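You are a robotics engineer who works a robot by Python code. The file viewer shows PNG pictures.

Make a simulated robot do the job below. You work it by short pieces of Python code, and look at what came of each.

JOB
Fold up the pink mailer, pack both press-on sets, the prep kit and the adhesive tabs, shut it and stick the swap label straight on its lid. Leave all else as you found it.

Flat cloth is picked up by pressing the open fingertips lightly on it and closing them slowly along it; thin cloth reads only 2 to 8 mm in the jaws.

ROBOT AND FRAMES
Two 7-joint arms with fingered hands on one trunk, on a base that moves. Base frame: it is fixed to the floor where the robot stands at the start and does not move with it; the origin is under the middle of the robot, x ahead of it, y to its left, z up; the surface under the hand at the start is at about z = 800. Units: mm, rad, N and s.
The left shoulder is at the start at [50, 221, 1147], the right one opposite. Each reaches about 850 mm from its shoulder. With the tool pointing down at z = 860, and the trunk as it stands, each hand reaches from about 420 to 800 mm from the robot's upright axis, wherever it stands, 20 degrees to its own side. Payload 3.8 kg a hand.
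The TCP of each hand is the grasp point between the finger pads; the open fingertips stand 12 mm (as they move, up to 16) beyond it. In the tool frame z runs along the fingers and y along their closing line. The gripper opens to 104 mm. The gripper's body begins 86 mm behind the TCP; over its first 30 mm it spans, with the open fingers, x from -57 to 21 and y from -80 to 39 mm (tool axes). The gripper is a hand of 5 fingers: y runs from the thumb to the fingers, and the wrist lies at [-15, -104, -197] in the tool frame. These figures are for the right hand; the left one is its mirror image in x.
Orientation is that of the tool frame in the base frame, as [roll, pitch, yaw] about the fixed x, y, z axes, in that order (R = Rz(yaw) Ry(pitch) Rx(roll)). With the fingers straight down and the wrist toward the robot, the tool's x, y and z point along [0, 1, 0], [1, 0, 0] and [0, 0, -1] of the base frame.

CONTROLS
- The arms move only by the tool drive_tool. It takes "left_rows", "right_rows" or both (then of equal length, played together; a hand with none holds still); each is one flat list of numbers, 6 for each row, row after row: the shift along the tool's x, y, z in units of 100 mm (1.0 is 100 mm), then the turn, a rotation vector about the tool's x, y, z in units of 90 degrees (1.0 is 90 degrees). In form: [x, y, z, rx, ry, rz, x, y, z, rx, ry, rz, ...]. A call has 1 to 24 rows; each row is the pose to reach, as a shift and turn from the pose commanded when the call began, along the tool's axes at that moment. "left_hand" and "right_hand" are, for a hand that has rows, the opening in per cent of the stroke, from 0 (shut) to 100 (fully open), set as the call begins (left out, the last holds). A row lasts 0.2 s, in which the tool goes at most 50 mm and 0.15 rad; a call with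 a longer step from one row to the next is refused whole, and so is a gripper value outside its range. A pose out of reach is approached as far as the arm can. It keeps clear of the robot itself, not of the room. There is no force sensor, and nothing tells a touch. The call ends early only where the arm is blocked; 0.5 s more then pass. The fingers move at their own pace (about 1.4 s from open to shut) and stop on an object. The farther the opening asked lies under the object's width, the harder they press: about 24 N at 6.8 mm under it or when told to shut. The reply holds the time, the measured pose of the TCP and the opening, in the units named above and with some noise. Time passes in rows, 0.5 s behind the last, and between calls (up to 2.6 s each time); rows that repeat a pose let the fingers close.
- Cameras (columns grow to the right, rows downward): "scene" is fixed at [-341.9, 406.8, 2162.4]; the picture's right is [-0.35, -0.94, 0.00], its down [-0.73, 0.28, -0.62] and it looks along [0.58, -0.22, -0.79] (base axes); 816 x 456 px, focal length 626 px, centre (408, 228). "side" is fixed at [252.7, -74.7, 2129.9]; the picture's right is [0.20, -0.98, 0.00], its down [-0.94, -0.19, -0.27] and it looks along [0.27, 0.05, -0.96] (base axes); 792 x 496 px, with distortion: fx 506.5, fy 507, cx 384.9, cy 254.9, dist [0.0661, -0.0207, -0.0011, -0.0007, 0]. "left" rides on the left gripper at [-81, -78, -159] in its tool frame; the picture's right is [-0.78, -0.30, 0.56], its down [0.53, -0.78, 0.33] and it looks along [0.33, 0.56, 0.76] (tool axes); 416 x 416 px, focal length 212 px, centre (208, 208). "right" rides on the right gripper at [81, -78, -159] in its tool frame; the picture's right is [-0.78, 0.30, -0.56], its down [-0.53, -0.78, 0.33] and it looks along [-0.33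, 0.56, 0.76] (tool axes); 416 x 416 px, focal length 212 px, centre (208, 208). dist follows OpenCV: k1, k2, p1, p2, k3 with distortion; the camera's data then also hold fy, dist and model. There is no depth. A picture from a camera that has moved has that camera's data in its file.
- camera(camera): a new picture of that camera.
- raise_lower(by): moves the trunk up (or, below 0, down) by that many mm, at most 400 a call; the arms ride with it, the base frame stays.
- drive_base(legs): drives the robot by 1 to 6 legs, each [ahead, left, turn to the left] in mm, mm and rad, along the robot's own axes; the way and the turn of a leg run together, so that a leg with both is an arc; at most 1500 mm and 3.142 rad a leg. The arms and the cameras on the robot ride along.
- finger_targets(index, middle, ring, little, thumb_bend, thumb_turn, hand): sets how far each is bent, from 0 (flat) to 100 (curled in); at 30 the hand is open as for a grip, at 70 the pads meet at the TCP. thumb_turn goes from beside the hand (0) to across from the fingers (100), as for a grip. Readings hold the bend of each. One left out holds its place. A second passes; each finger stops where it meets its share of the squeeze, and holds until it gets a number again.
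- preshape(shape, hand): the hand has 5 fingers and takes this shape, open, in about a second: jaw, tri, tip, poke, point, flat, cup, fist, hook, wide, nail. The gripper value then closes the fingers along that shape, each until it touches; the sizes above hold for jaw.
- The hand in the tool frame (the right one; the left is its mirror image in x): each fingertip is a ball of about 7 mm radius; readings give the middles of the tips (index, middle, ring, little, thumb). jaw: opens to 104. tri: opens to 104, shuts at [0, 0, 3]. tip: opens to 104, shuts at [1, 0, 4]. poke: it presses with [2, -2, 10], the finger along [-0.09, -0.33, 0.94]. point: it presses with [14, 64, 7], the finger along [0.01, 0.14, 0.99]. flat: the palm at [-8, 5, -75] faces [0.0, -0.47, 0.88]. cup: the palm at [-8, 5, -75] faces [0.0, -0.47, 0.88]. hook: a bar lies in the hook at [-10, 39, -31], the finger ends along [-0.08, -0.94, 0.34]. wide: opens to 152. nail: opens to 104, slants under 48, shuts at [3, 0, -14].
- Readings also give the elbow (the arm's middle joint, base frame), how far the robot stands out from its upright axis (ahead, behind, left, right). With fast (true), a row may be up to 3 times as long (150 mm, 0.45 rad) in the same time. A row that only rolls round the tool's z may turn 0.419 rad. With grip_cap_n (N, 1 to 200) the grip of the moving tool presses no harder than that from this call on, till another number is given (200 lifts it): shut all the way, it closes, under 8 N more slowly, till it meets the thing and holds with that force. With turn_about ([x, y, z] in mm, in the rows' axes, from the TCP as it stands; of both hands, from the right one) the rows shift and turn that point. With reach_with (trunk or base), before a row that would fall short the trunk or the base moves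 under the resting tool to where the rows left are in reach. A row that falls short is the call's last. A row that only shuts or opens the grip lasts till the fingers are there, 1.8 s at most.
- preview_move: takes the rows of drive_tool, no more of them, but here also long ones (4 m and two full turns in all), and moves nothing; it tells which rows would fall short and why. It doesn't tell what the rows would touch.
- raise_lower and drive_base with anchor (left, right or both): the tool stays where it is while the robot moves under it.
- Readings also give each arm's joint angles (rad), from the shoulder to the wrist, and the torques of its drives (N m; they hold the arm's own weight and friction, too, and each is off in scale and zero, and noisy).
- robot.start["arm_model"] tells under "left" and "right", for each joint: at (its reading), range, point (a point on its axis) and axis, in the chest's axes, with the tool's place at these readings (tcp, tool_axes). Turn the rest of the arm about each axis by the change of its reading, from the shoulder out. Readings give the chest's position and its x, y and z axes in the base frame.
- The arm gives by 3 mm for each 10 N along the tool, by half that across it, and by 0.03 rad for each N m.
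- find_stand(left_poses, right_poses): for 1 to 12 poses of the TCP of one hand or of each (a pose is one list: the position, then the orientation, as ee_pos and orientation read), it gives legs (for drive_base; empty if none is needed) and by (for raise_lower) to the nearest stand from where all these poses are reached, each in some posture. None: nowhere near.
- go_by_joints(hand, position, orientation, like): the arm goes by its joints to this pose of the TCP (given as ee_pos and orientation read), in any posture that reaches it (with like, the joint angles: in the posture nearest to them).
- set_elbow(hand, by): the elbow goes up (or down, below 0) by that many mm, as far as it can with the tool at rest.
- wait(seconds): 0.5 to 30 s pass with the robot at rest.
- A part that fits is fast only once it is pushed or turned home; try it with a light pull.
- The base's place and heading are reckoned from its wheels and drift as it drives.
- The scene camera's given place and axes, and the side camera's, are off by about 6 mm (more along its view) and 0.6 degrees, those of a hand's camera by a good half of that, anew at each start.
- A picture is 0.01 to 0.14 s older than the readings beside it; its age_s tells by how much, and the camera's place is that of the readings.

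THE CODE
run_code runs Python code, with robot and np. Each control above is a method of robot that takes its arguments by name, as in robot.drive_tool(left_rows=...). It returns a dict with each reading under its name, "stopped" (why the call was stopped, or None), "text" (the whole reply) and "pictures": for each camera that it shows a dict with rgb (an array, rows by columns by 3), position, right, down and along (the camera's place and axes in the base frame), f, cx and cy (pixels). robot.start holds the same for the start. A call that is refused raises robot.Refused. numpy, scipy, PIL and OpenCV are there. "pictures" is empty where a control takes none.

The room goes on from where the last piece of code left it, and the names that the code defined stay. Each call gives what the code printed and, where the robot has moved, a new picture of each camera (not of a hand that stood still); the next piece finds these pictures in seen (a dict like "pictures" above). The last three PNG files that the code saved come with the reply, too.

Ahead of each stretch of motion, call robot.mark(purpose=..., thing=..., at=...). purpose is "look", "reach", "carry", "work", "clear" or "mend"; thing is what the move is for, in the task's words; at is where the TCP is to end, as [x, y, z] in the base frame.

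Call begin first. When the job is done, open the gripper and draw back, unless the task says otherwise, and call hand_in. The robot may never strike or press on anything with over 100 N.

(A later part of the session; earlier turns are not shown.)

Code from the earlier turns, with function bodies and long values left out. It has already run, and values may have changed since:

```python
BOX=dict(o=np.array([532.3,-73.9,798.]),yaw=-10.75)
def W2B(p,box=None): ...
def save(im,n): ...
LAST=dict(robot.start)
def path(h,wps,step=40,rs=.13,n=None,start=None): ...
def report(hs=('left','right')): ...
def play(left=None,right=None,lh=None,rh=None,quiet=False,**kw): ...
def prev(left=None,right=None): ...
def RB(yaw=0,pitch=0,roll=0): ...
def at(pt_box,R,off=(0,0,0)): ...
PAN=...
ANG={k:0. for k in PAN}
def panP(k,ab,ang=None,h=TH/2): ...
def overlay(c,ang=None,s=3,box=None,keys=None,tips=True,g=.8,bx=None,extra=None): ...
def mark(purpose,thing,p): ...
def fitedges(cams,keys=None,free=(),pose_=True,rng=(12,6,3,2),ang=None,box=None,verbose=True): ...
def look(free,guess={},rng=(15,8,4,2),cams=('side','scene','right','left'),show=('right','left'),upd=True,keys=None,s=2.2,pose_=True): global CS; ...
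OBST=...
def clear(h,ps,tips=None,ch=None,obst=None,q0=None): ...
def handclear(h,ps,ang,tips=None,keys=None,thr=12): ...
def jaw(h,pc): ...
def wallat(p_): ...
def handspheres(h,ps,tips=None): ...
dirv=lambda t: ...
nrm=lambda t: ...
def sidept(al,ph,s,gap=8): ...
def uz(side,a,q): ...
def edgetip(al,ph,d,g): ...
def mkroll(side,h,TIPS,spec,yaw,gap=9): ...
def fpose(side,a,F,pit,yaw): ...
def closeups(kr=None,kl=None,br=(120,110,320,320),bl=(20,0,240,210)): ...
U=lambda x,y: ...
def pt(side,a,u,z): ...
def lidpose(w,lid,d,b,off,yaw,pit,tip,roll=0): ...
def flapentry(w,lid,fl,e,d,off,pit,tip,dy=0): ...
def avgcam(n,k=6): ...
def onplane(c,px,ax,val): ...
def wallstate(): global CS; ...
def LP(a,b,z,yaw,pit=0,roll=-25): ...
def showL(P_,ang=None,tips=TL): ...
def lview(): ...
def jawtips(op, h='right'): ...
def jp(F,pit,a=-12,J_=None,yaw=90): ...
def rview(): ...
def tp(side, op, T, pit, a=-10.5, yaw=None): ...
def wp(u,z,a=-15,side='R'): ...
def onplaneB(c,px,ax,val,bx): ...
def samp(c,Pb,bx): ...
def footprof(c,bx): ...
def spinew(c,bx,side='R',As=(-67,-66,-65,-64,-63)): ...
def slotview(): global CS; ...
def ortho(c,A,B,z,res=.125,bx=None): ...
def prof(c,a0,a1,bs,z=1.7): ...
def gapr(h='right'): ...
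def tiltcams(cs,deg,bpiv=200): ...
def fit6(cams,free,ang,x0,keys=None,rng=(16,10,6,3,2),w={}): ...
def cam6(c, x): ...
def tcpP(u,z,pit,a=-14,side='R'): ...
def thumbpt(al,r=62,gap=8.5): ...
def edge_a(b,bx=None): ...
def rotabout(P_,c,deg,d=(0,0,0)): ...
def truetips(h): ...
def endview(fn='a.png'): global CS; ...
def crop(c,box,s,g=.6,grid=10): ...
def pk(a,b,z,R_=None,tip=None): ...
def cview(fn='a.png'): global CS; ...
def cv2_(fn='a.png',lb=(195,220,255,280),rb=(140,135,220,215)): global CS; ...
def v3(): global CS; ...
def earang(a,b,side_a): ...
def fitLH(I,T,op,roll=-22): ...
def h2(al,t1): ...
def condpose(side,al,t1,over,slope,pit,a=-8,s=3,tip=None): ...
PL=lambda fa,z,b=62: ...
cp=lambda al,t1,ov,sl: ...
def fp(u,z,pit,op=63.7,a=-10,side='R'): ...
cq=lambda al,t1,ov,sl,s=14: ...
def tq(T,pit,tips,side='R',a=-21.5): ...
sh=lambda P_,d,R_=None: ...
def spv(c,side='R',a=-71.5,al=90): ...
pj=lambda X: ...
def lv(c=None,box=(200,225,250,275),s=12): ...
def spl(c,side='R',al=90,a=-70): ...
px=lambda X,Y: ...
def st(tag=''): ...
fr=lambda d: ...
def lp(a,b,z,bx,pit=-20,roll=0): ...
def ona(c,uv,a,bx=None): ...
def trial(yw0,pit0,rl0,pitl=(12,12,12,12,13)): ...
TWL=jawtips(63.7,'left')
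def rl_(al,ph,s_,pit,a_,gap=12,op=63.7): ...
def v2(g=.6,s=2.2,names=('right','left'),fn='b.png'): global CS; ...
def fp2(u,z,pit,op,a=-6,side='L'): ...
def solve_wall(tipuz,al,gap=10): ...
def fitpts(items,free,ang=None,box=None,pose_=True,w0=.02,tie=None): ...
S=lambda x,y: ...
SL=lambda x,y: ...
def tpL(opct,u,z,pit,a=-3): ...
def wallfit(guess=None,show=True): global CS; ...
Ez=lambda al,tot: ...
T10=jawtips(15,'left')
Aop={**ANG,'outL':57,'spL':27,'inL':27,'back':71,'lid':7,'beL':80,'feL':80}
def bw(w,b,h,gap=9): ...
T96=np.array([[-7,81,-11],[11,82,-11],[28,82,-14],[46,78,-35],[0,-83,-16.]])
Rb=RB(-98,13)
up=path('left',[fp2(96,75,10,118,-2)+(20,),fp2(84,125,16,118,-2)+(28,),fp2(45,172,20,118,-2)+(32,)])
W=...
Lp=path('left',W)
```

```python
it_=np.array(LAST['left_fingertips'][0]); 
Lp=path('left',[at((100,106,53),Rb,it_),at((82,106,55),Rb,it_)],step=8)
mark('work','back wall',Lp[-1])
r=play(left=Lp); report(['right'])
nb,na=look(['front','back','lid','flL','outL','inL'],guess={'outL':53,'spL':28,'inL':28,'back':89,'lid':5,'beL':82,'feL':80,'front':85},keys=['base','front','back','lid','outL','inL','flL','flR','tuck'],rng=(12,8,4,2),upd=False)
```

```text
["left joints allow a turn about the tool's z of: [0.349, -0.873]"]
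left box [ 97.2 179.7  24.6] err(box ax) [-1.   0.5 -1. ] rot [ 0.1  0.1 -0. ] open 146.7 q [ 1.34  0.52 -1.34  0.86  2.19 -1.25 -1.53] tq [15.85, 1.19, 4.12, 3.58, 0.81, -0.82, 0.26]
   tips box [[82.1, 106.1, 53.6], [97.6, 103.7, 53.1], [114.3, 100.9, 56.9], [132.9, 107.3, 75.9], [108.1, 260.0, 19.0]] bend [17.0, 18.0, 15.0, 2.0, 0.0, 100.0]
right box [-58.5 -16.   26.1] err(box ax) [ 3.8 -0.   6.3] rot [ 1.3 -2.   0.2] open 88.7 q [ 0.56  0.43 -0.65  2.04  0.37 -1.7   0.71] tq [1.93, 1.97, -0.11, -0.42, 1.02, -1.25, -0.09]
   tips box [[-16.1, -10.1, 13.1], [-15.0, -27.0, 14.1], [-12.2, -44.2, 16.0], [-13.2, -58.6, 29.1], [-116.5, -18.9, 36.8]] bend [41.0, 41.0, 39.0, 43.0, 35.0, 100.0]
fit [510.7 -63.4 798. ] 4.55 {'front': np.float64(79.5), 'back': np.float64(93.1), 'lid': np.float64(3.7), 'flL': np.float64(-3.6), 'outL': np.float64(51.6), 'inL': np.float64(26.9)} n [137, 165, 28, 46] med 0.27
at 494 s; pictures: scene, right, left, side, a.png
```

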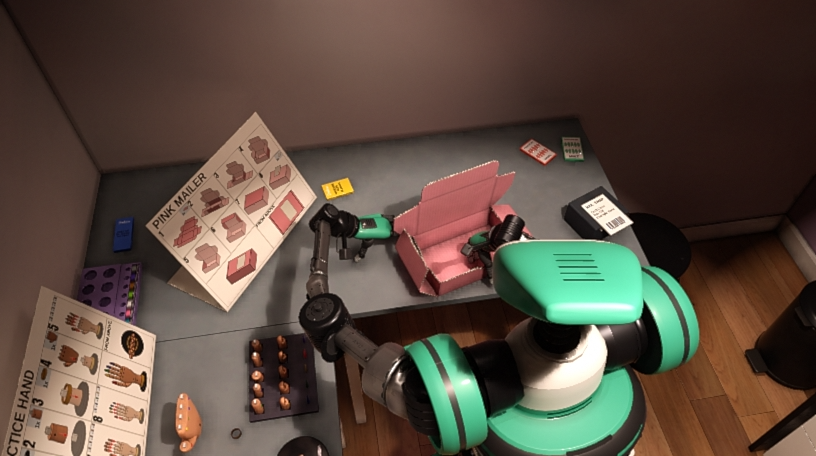

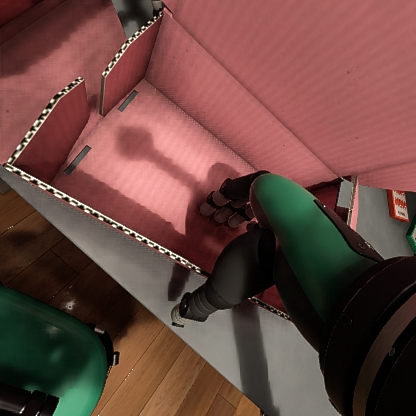

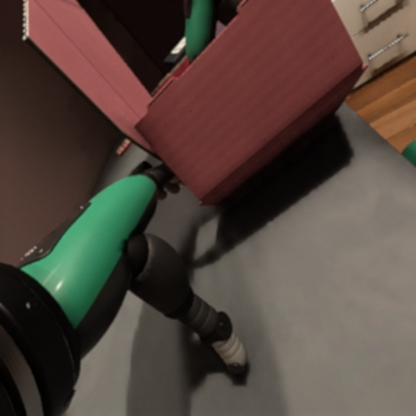

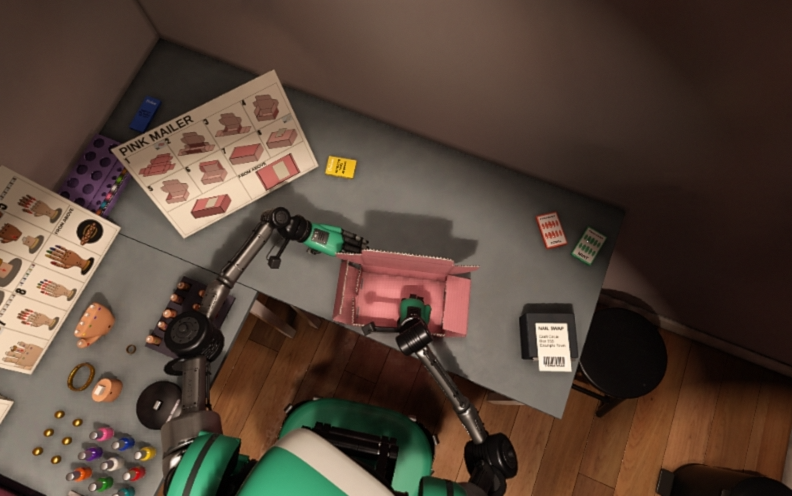

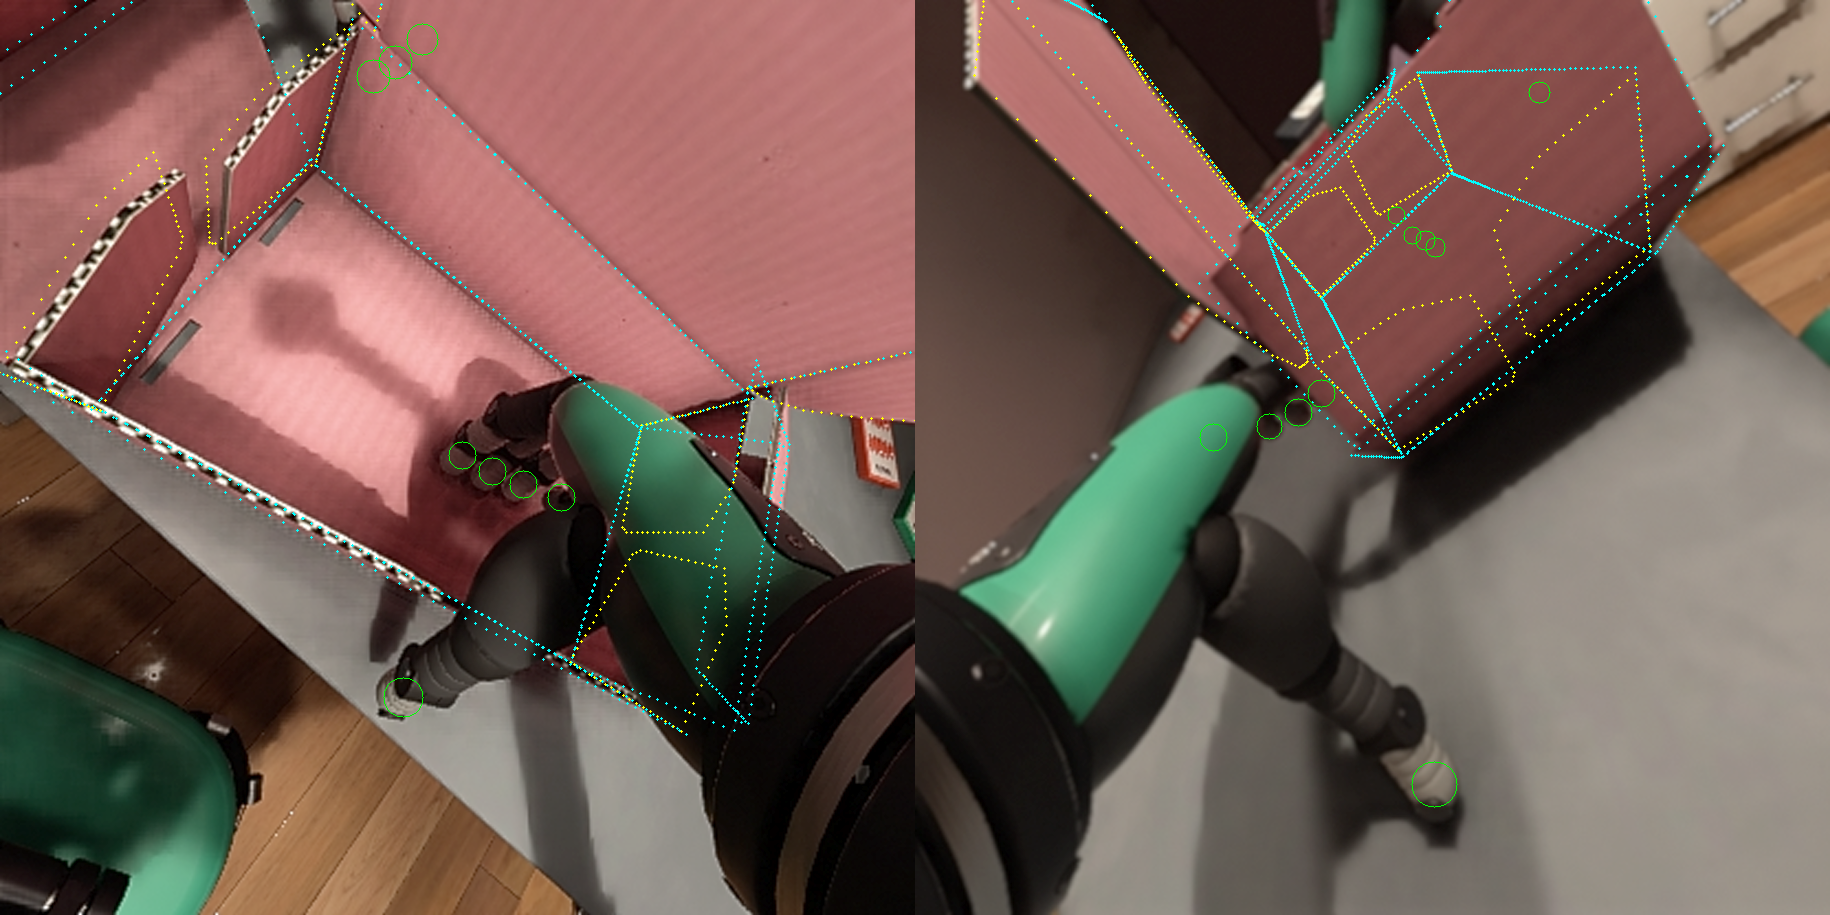

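```python
Aop={**ANG,'outL':52,'spL':27,'inL':27,'back':85,'lid':4,'beL':82,'feL':82,'front':86}
W1=at((100,190,100),RB(-96,17),it_)
Lp=path('left',[at((94,107,55),Rb,it_)+(7,),at((100,150,74),Rb,it_)+(26,),W1+(30,)]); print([handclear('left',P_,Aop,T96,thr=6) for P_ in Lp])
mark('clear','back wall',W1)
r=play(left=Lp,quiet=True)
W2=rl_(52,54,50,36,-4,gap=26)
Lp=path('left',[fp2(-92,112,28,63.7,45)+(35,),W2+(28,)]); print([handclear('left',P_,Aop,TWL,thr=8) for P_ in Lp])
mark('reach','left side wall',W2)
r=play(left=Lp,lh=42)
CS={c:avgcam(c,4) for c in ('side','scene','right','left')}
nb,na=fitedges(list(CS.values()),free=['front','back','lid','outL','inL','feL','beL'],ang=Aop,keys=['base','front','back','lid','outL','inL','flL','flR','tuck','feL','beL'],rng=(6,4,2))
save(np.hstack([overlay(CS['right'],na,s=3,bx=nb,box=(0,0,330,330)),overlay(CS['side'],na,s=6,bx=nb,box=(320,200,480,365))]),'a.png')
```

```text
[{'back': (-0.5, 19), 'beL': (-0.5, 19), 'flL': (-0.3, 21)}, {'back': (5.4, 18), 'beL': (5.8, 18), 'flL': (5.3, 20)}, {}, {}, {}]
["left joints allow a turn about the tool's z of: [0.175, -1.222]"]
[{}, {}, {}, {}, {}]
["left joints allow a turn about the tool's z of: [2.094, -0.698]"]
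left box [-20.7 210.3  99.8] err(box ax) [-5.7 -0.2 -1.3] rot [ 0.5 -0.1  0. ] open 70.3 q [ 1.01  1.12 -1.13  1.66  2.58 -0.96 -1.57] tq [10.83, 5.28, 5.8, 2.71, 0.89, -0.2, 0.27]
   tips box [[-26.8, 176.7, 118.8], [-9.9, 175.8, 120.5], [6.8, 177.7, 123.3], [22.1, 183.0, 133.9], [-20.7, 246.0, 70.4]] bend [45.0, 45.0, 45.0, 44.0, 41.0, 99.0]
fit [508.6 -66.6 798. ] 4.66 {'front': np.float64(81.4), 'back': np.float64(81.6), 'lid': np.float64(5.8), 'outL': np.float64(51.0), 'inL': np.float64(25.7), 'feL': np.float64(84.2), 'beL': np.float64(78.8)} n [160, 155, 67, 82] med 0.31
at 497 s; pictures: scene, right, left, side, a.png
```

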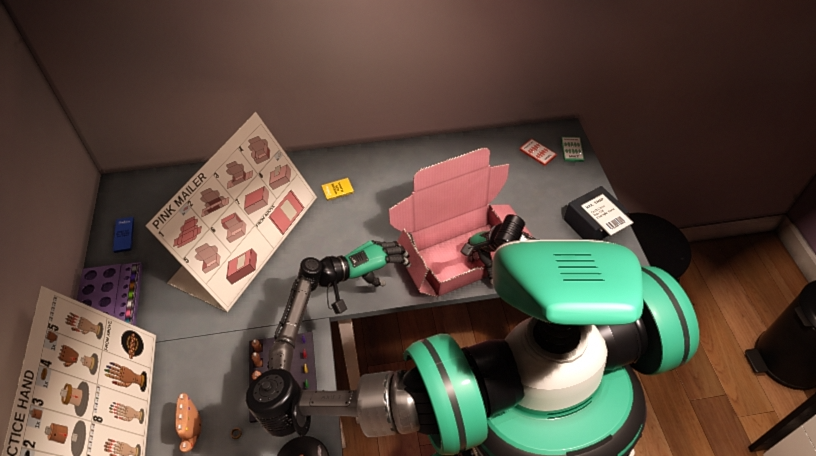

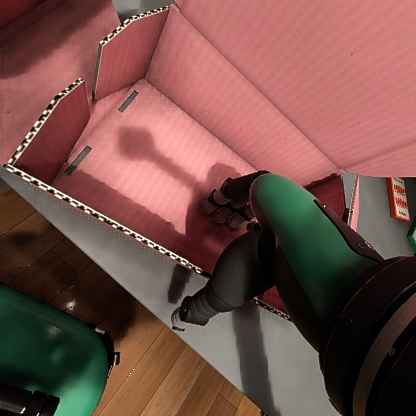

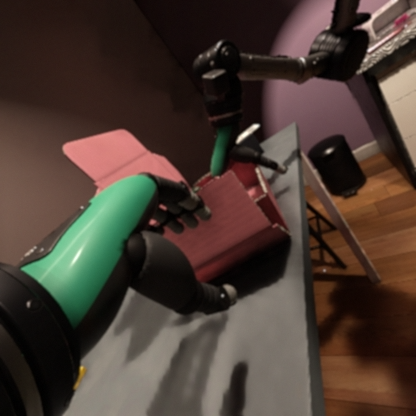

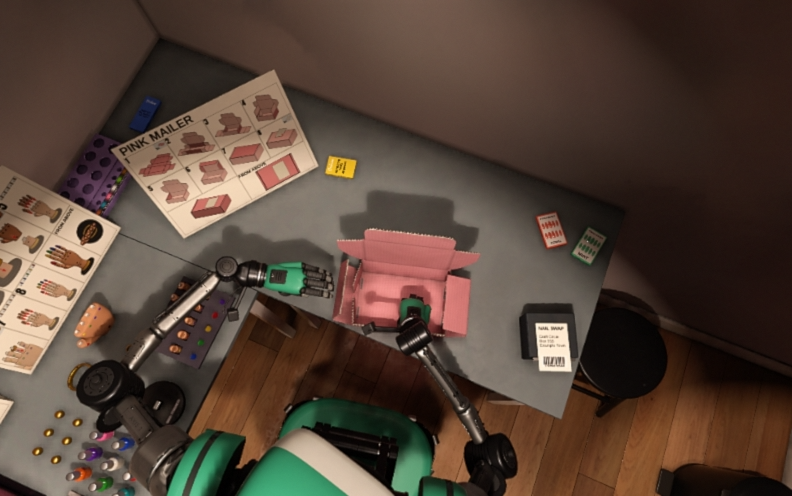

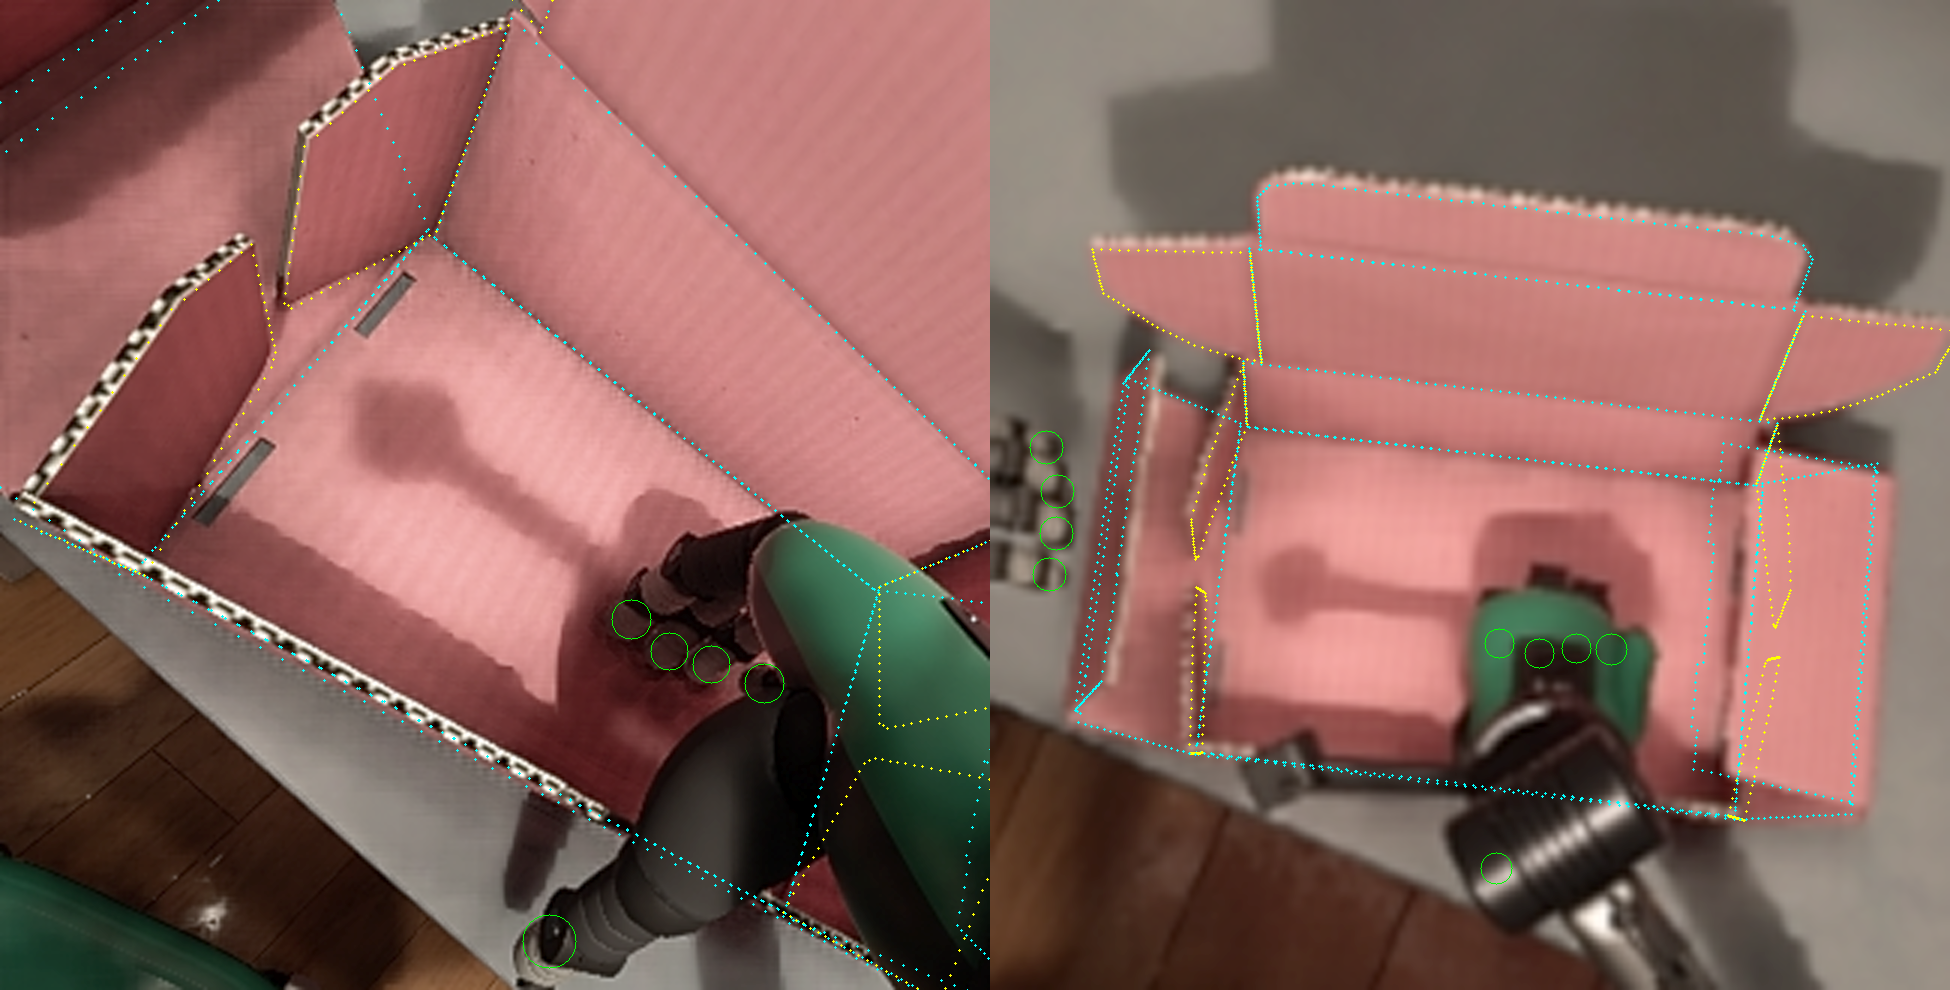

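```python
BOX.update(o=np.array([510.,-64.8,798.]),yaw=4.8); ANG.update(front=84,back=82,lid=5.5,outL=51,spL=26,inL=26,feL=84,beL=80)
def rt(al,tot,s_,pit,a_=0,gap=11,op=63.7):
    q=sidept(al,tot-al,s_,gap); return fp2(q[0],q[1],pit,op,a_)
W=[rt(56,110,39,47,0,13),rt(68,124,38,52),rt(78,137,38,52),rt(83,148,38,52),rt(83,160,38,50),rt(83,172,38,44)]
for P_ in W:
    tb=W2B(P_[0]+TWL@P_[1].T); print((118.5-tb[[1,4],1]).round(),tb[[1,4],2].round())
Lp=path('left',W,step=11,rs=.1); o=clear('left',Lp,tips=TWL); print(len(Lp))
mark('work','left side wall',Lp[-1])
r=play(left=Lp)
v2(); ANG.update(outL=84,spL=44,inL=44,feL=86,beL=86)
save(np.hstack([overlay(CS[c],s=2.2,keys=['outL','spL','inL','feL','beL','back','lid'],g=.65) for c in ('right','left')]),'a.png')
```

```text
[-40. -96.] [110.  52.]
[-14. -65.] [113.  52.]
[  8. -43.] [113.  51.]
[ 21. -29.] [109.  48.]
[ 27. -25.] [103.  43.]
[ 32. -27.] [95. 41.]
left n 10 ikerr 0.0 q [ 0.97  0.88 -1.16  1.54  2.65 -0.86 -1.69] elbow [ 209.  429. 1017.] min elbow z 1003 {('table', 'hand'): (33, 9, 38)}
10
["left joints allow a turn about the tool's z of: [2.094, -0.873]"]
left box [-12.6 121.8  73.8] err(box ax) [-1.6  0.9 -0.2] rot [ 0.1  0.1 -0. ] open 65.4 q [ 0.77  0.81 -0.88  1.55  2.41 -0.94 -1.55] tq [10.79, 5.25, 4.46, 5.03, 0.61, -0.1, 0.17]
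   tips box [[-18.6, 91.3, 97.5], [-1.7, 91.7, 98.3], [15.1, 92.9, 101.7], [30.4, 99.7, 111.4], [-13.5, 148.2, 43.9]] bend [45.0, 45.0, 45.0, 45.0, 44.0, 99.0]
at 500 s; pictures: scene, left, side, b.png, a.png
```

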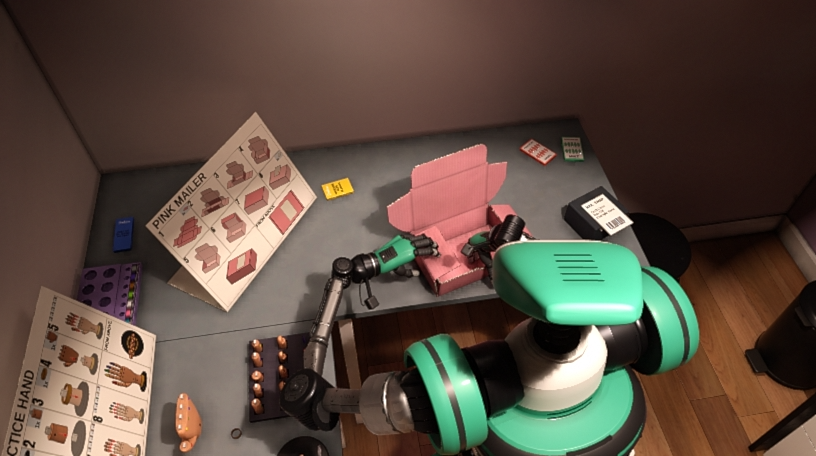

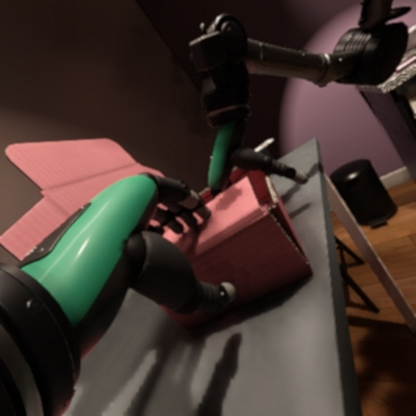

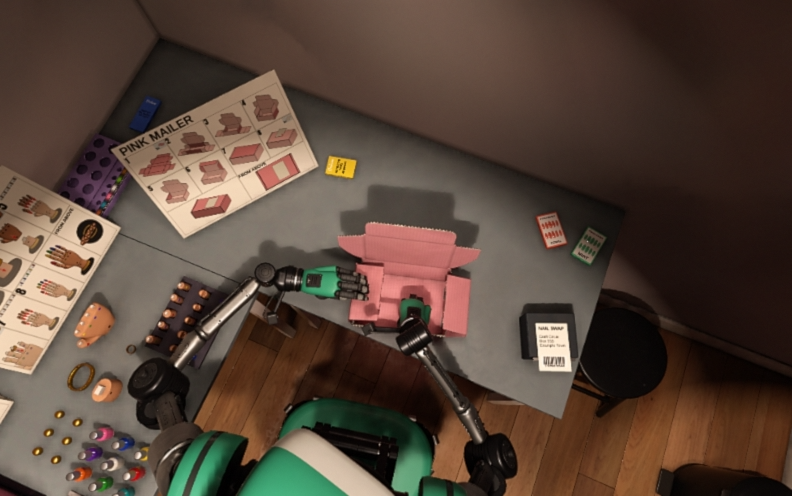

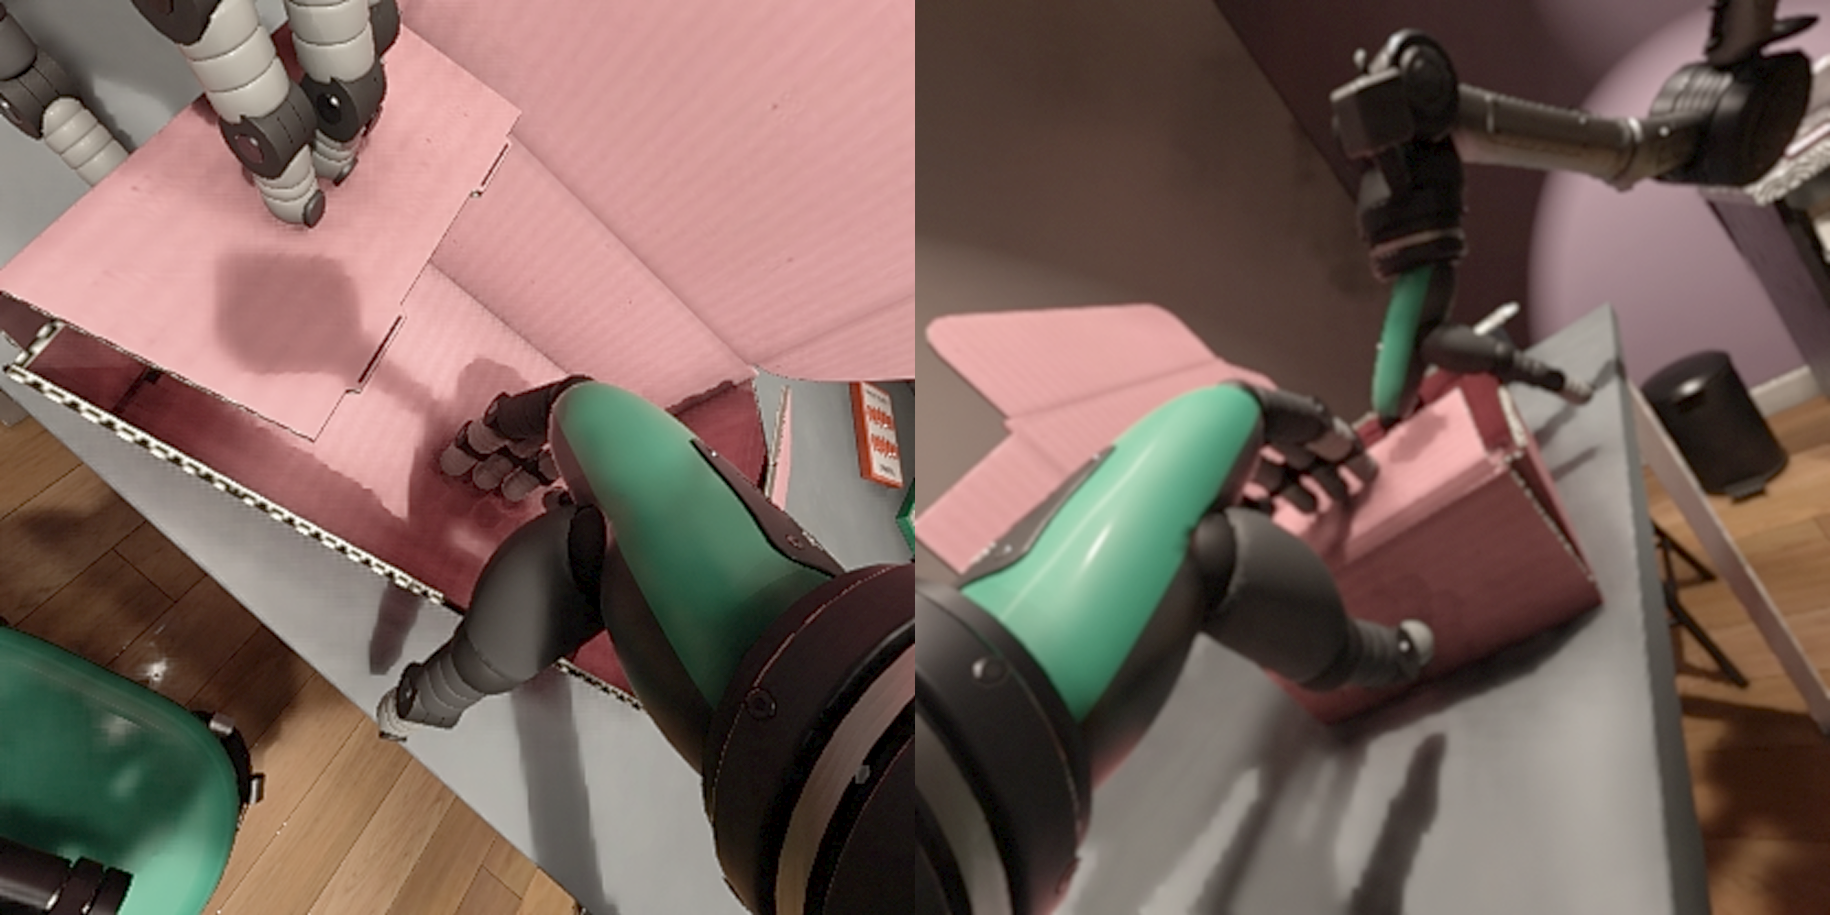

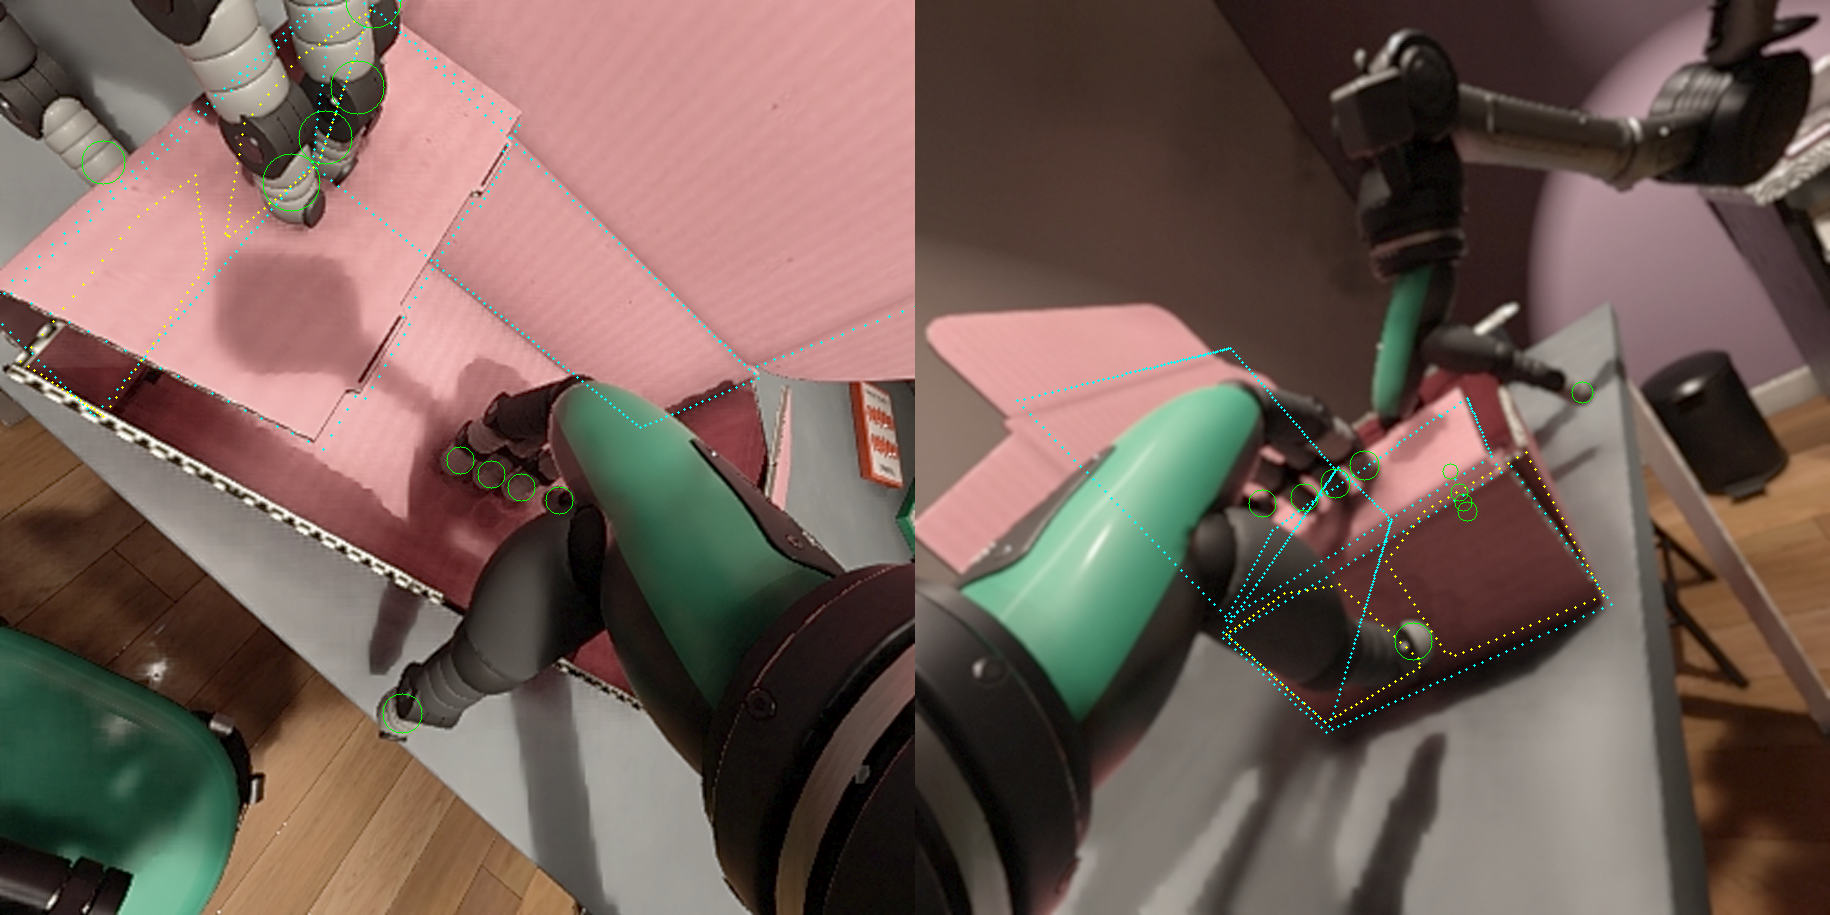

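```python
W=[rt(85,182,37,38,gap=8),rt(86,196,38,32,gap=7.5),rt(87,210,39,27,gap=7)]
for P_ in W:
    tb=W2B(P_[0]+TWL@P_[1].T); print((118.5-tb[[1,4],1]).round(),tb[[1,4],2].round())
Lp=path('left',W,step=6,rs=.06); print(len(Lp))
r=play(left=Lp)
v2(); ANG.update(outL=87,spL=60,inL=62,feL=88,beL=88)
save(np.hstack([overlay(CS[c],s=2.2,keys=['outL','spL','inL','feL','beL','back','lid'],g=.65) for c in ('right','left')]),'a.png')
```

```text
[ 36. -28.] [86. 38.]
[ 39. -29.] [75. 34.]
[ 40. -32.] [64. 29.]
5
["left joints allow a turn about the tool's z of: [2.269, -0.524]"]
left box [-12.2 118.6  59. ] err(box ax) [-1.2  0.9  5.3] rot [-0.5 -0.2 -0.4] open 66.5 q [ 0.96  0.83 -1.05  1.63  2.11 -0.88 -1.24] tq [8.52, 5.31, 0.24, 1.28, -1.22, -0.52, 0.29]
   tips box [[-19.2, 80.4, 73.8], [-3.0, 79.8, 74.5], [15.1, 82.9, 77.7], [30.4, 86.6, 89.0], [-12.8, 152.5, 37.8]] bend [44.0, 44.0, 45.0, 45.0, 44.0, 99.0]
at 501 s; pictures: scene, right, left, side, b.png, a.png
```

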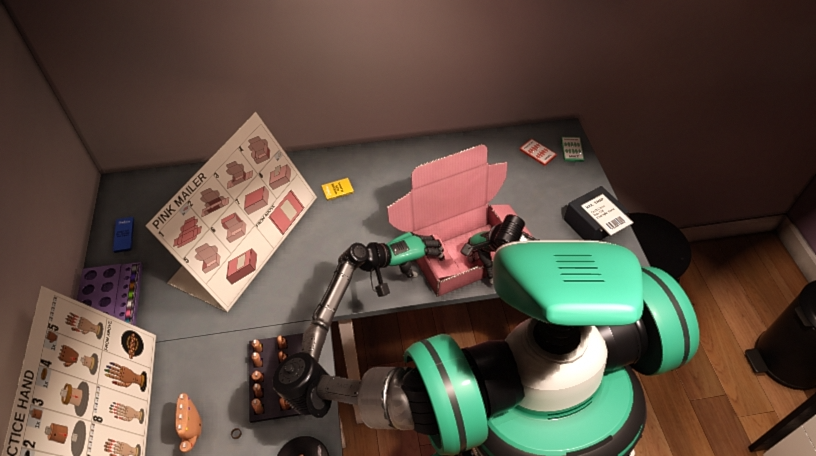

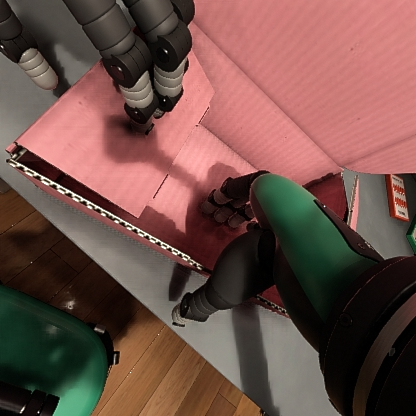

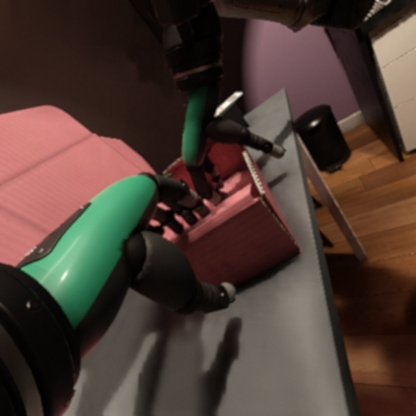

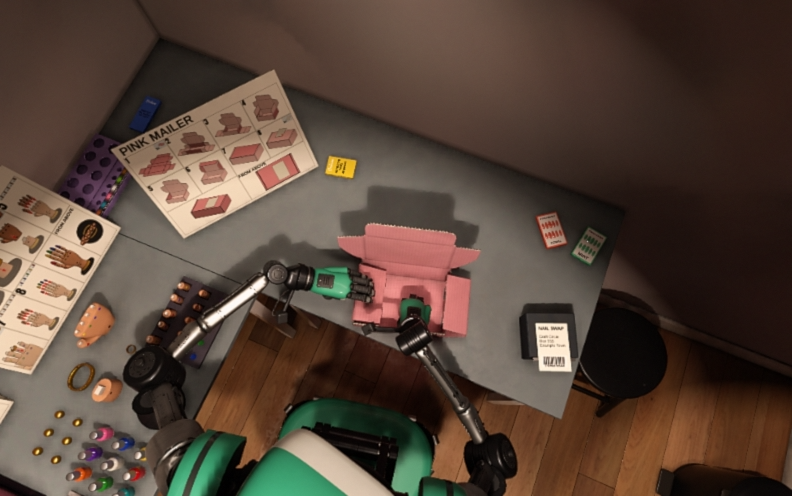

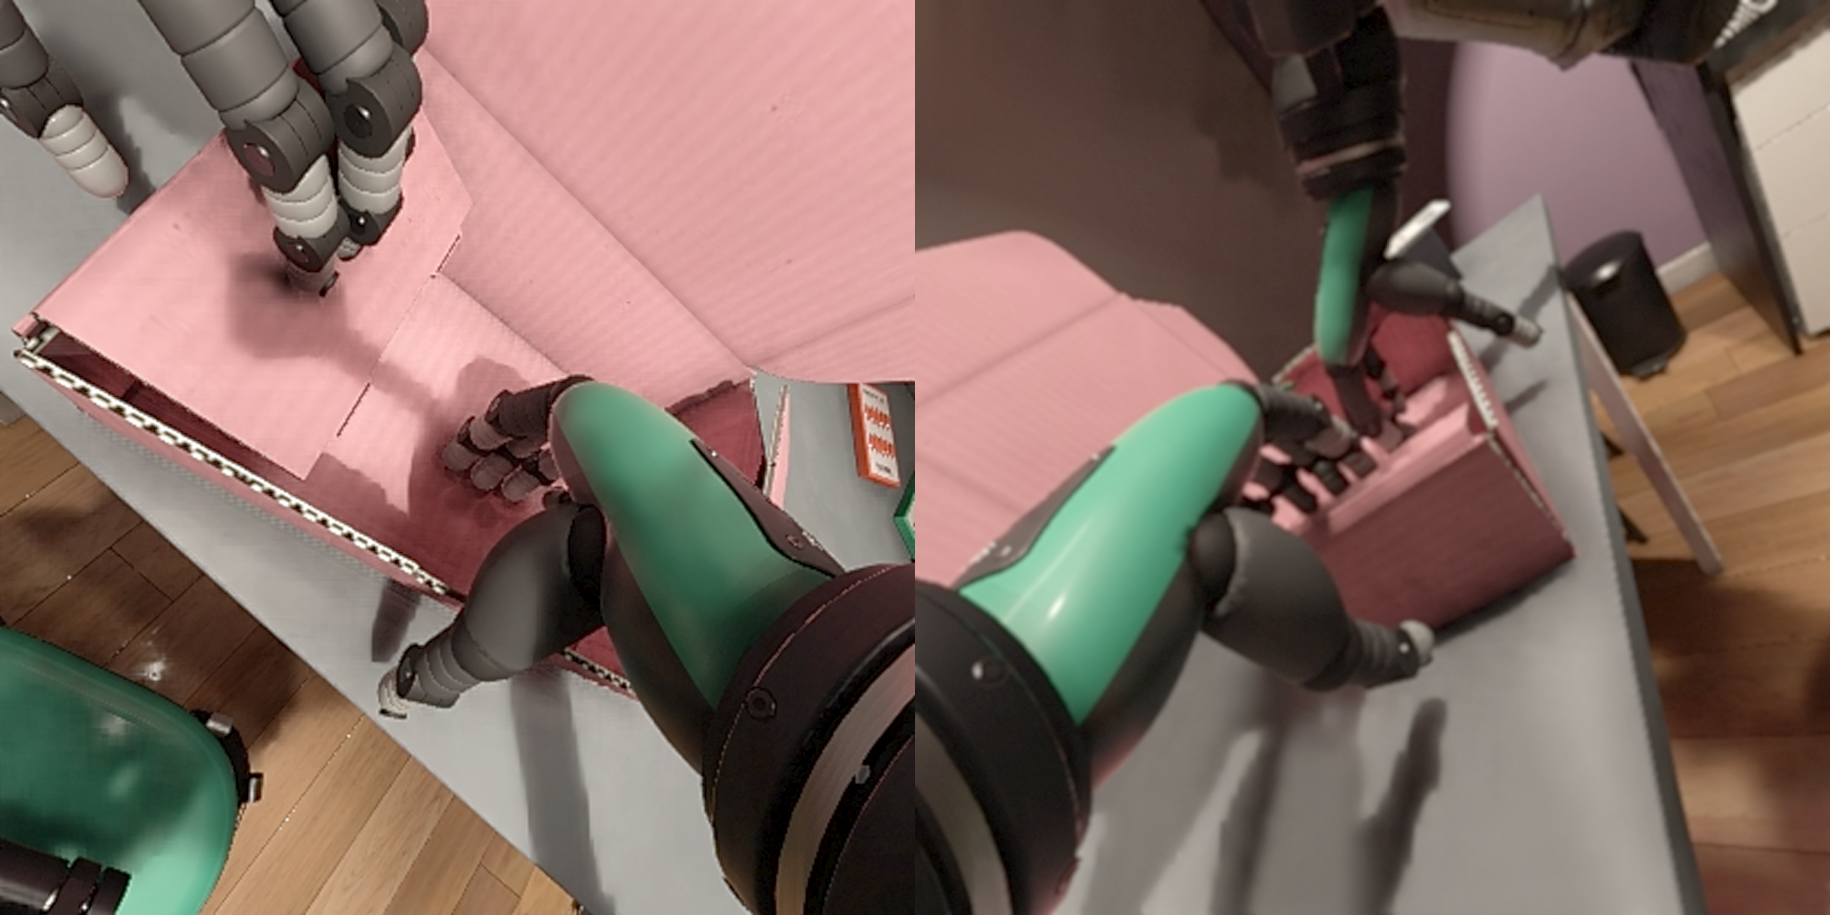

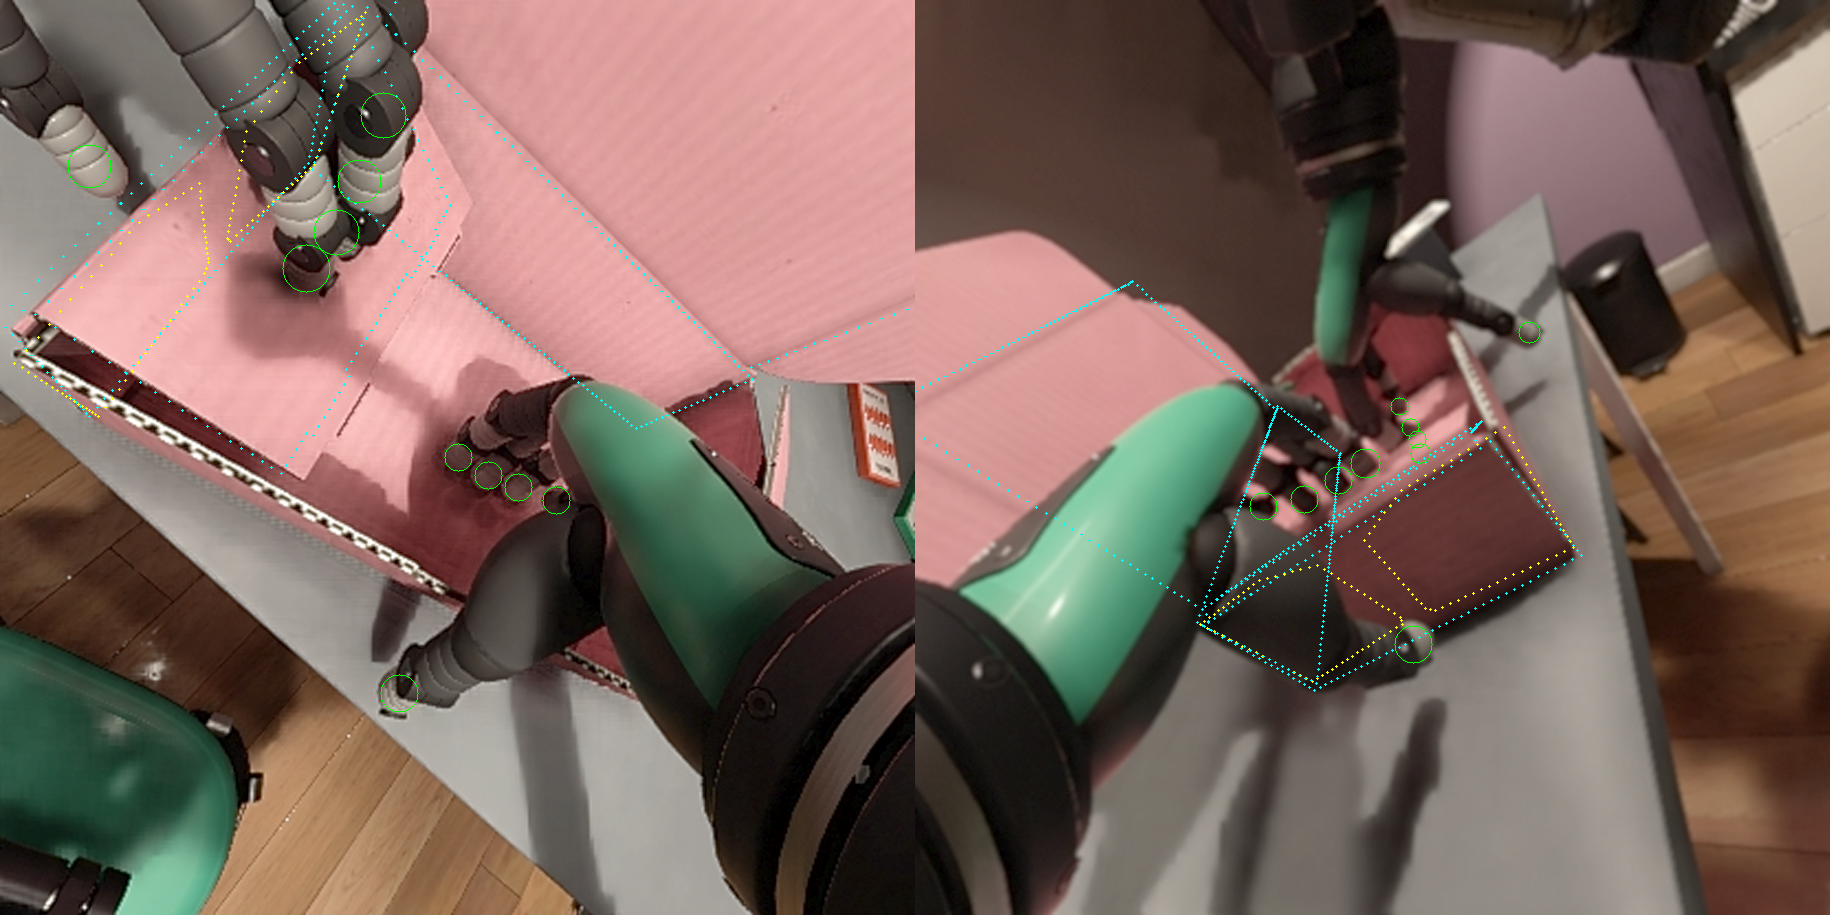

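```python
def fq(u,z,pit,opct,a=0): return fp(u,z,pit,opct*1.52,a,'L')
def show(P_,opct):
    L=opct*1.52/2+7.5; tb=W2B(P_[0]+np.array([[11,L,4],[0,-L-1,3]])@P_[1].T); print('F',(118.5-tb[0,1]).round(1),tb[0,2].round(1),'T',(118.5-tb[1,1]).round(1),tb[1,2].round(1))
W=[fq(36,77,27,42),fq(31,79,27,42),fq(30.5,74,27,42),fq(30.5,69,26,42)]
for P_ in W: show(P_,42)
r=play(left=W)
v2(); ANG.update(outL=86,spL=60,inL=62,feL=88,beL=88,front=88)
save(np.hstack([overlay(CS[c],s=2.2,keys=['outL','spL','inL','feL','beL','back','lid'],g=.65) for c in ('right','left')]),'a.png')
```

```text
F 36.0 77.0 T -35.6 41.6
F 31.0 79.0 T -40.6 43.6
F 30.5 74.0 T -41.1 38.6
F 30.5 69.0 T -41.7 34.9
["left joints allow a turn about the tool's z of: [2.269, -0.524]"]
left box [-12.5 123.8  61.3] err(box ax) [-1.5 -1.4  6. ] rot [-0.7 -0.3 -0.5] open 67.1 q [ 0.99  0.85 -1.07  1.64  2.12 -0.88 -1.24] tq [7.9, 6.65, 1.91, 0.71, -1.33, -0.58, 0.17]
   tips box [[-18.8, 86.9, 75.7], [-1.7, 85.9, 75.7], [14.7, 87.7, 79.6], [30.0, 91.2, 90.9], [-13.0, 157.9, 40.5]] bend [44.0, 44.0, 45.0, 45.0, 44.0, 99.0]
at 503 s; pictures: scene, left, side, b.png, a.png
```

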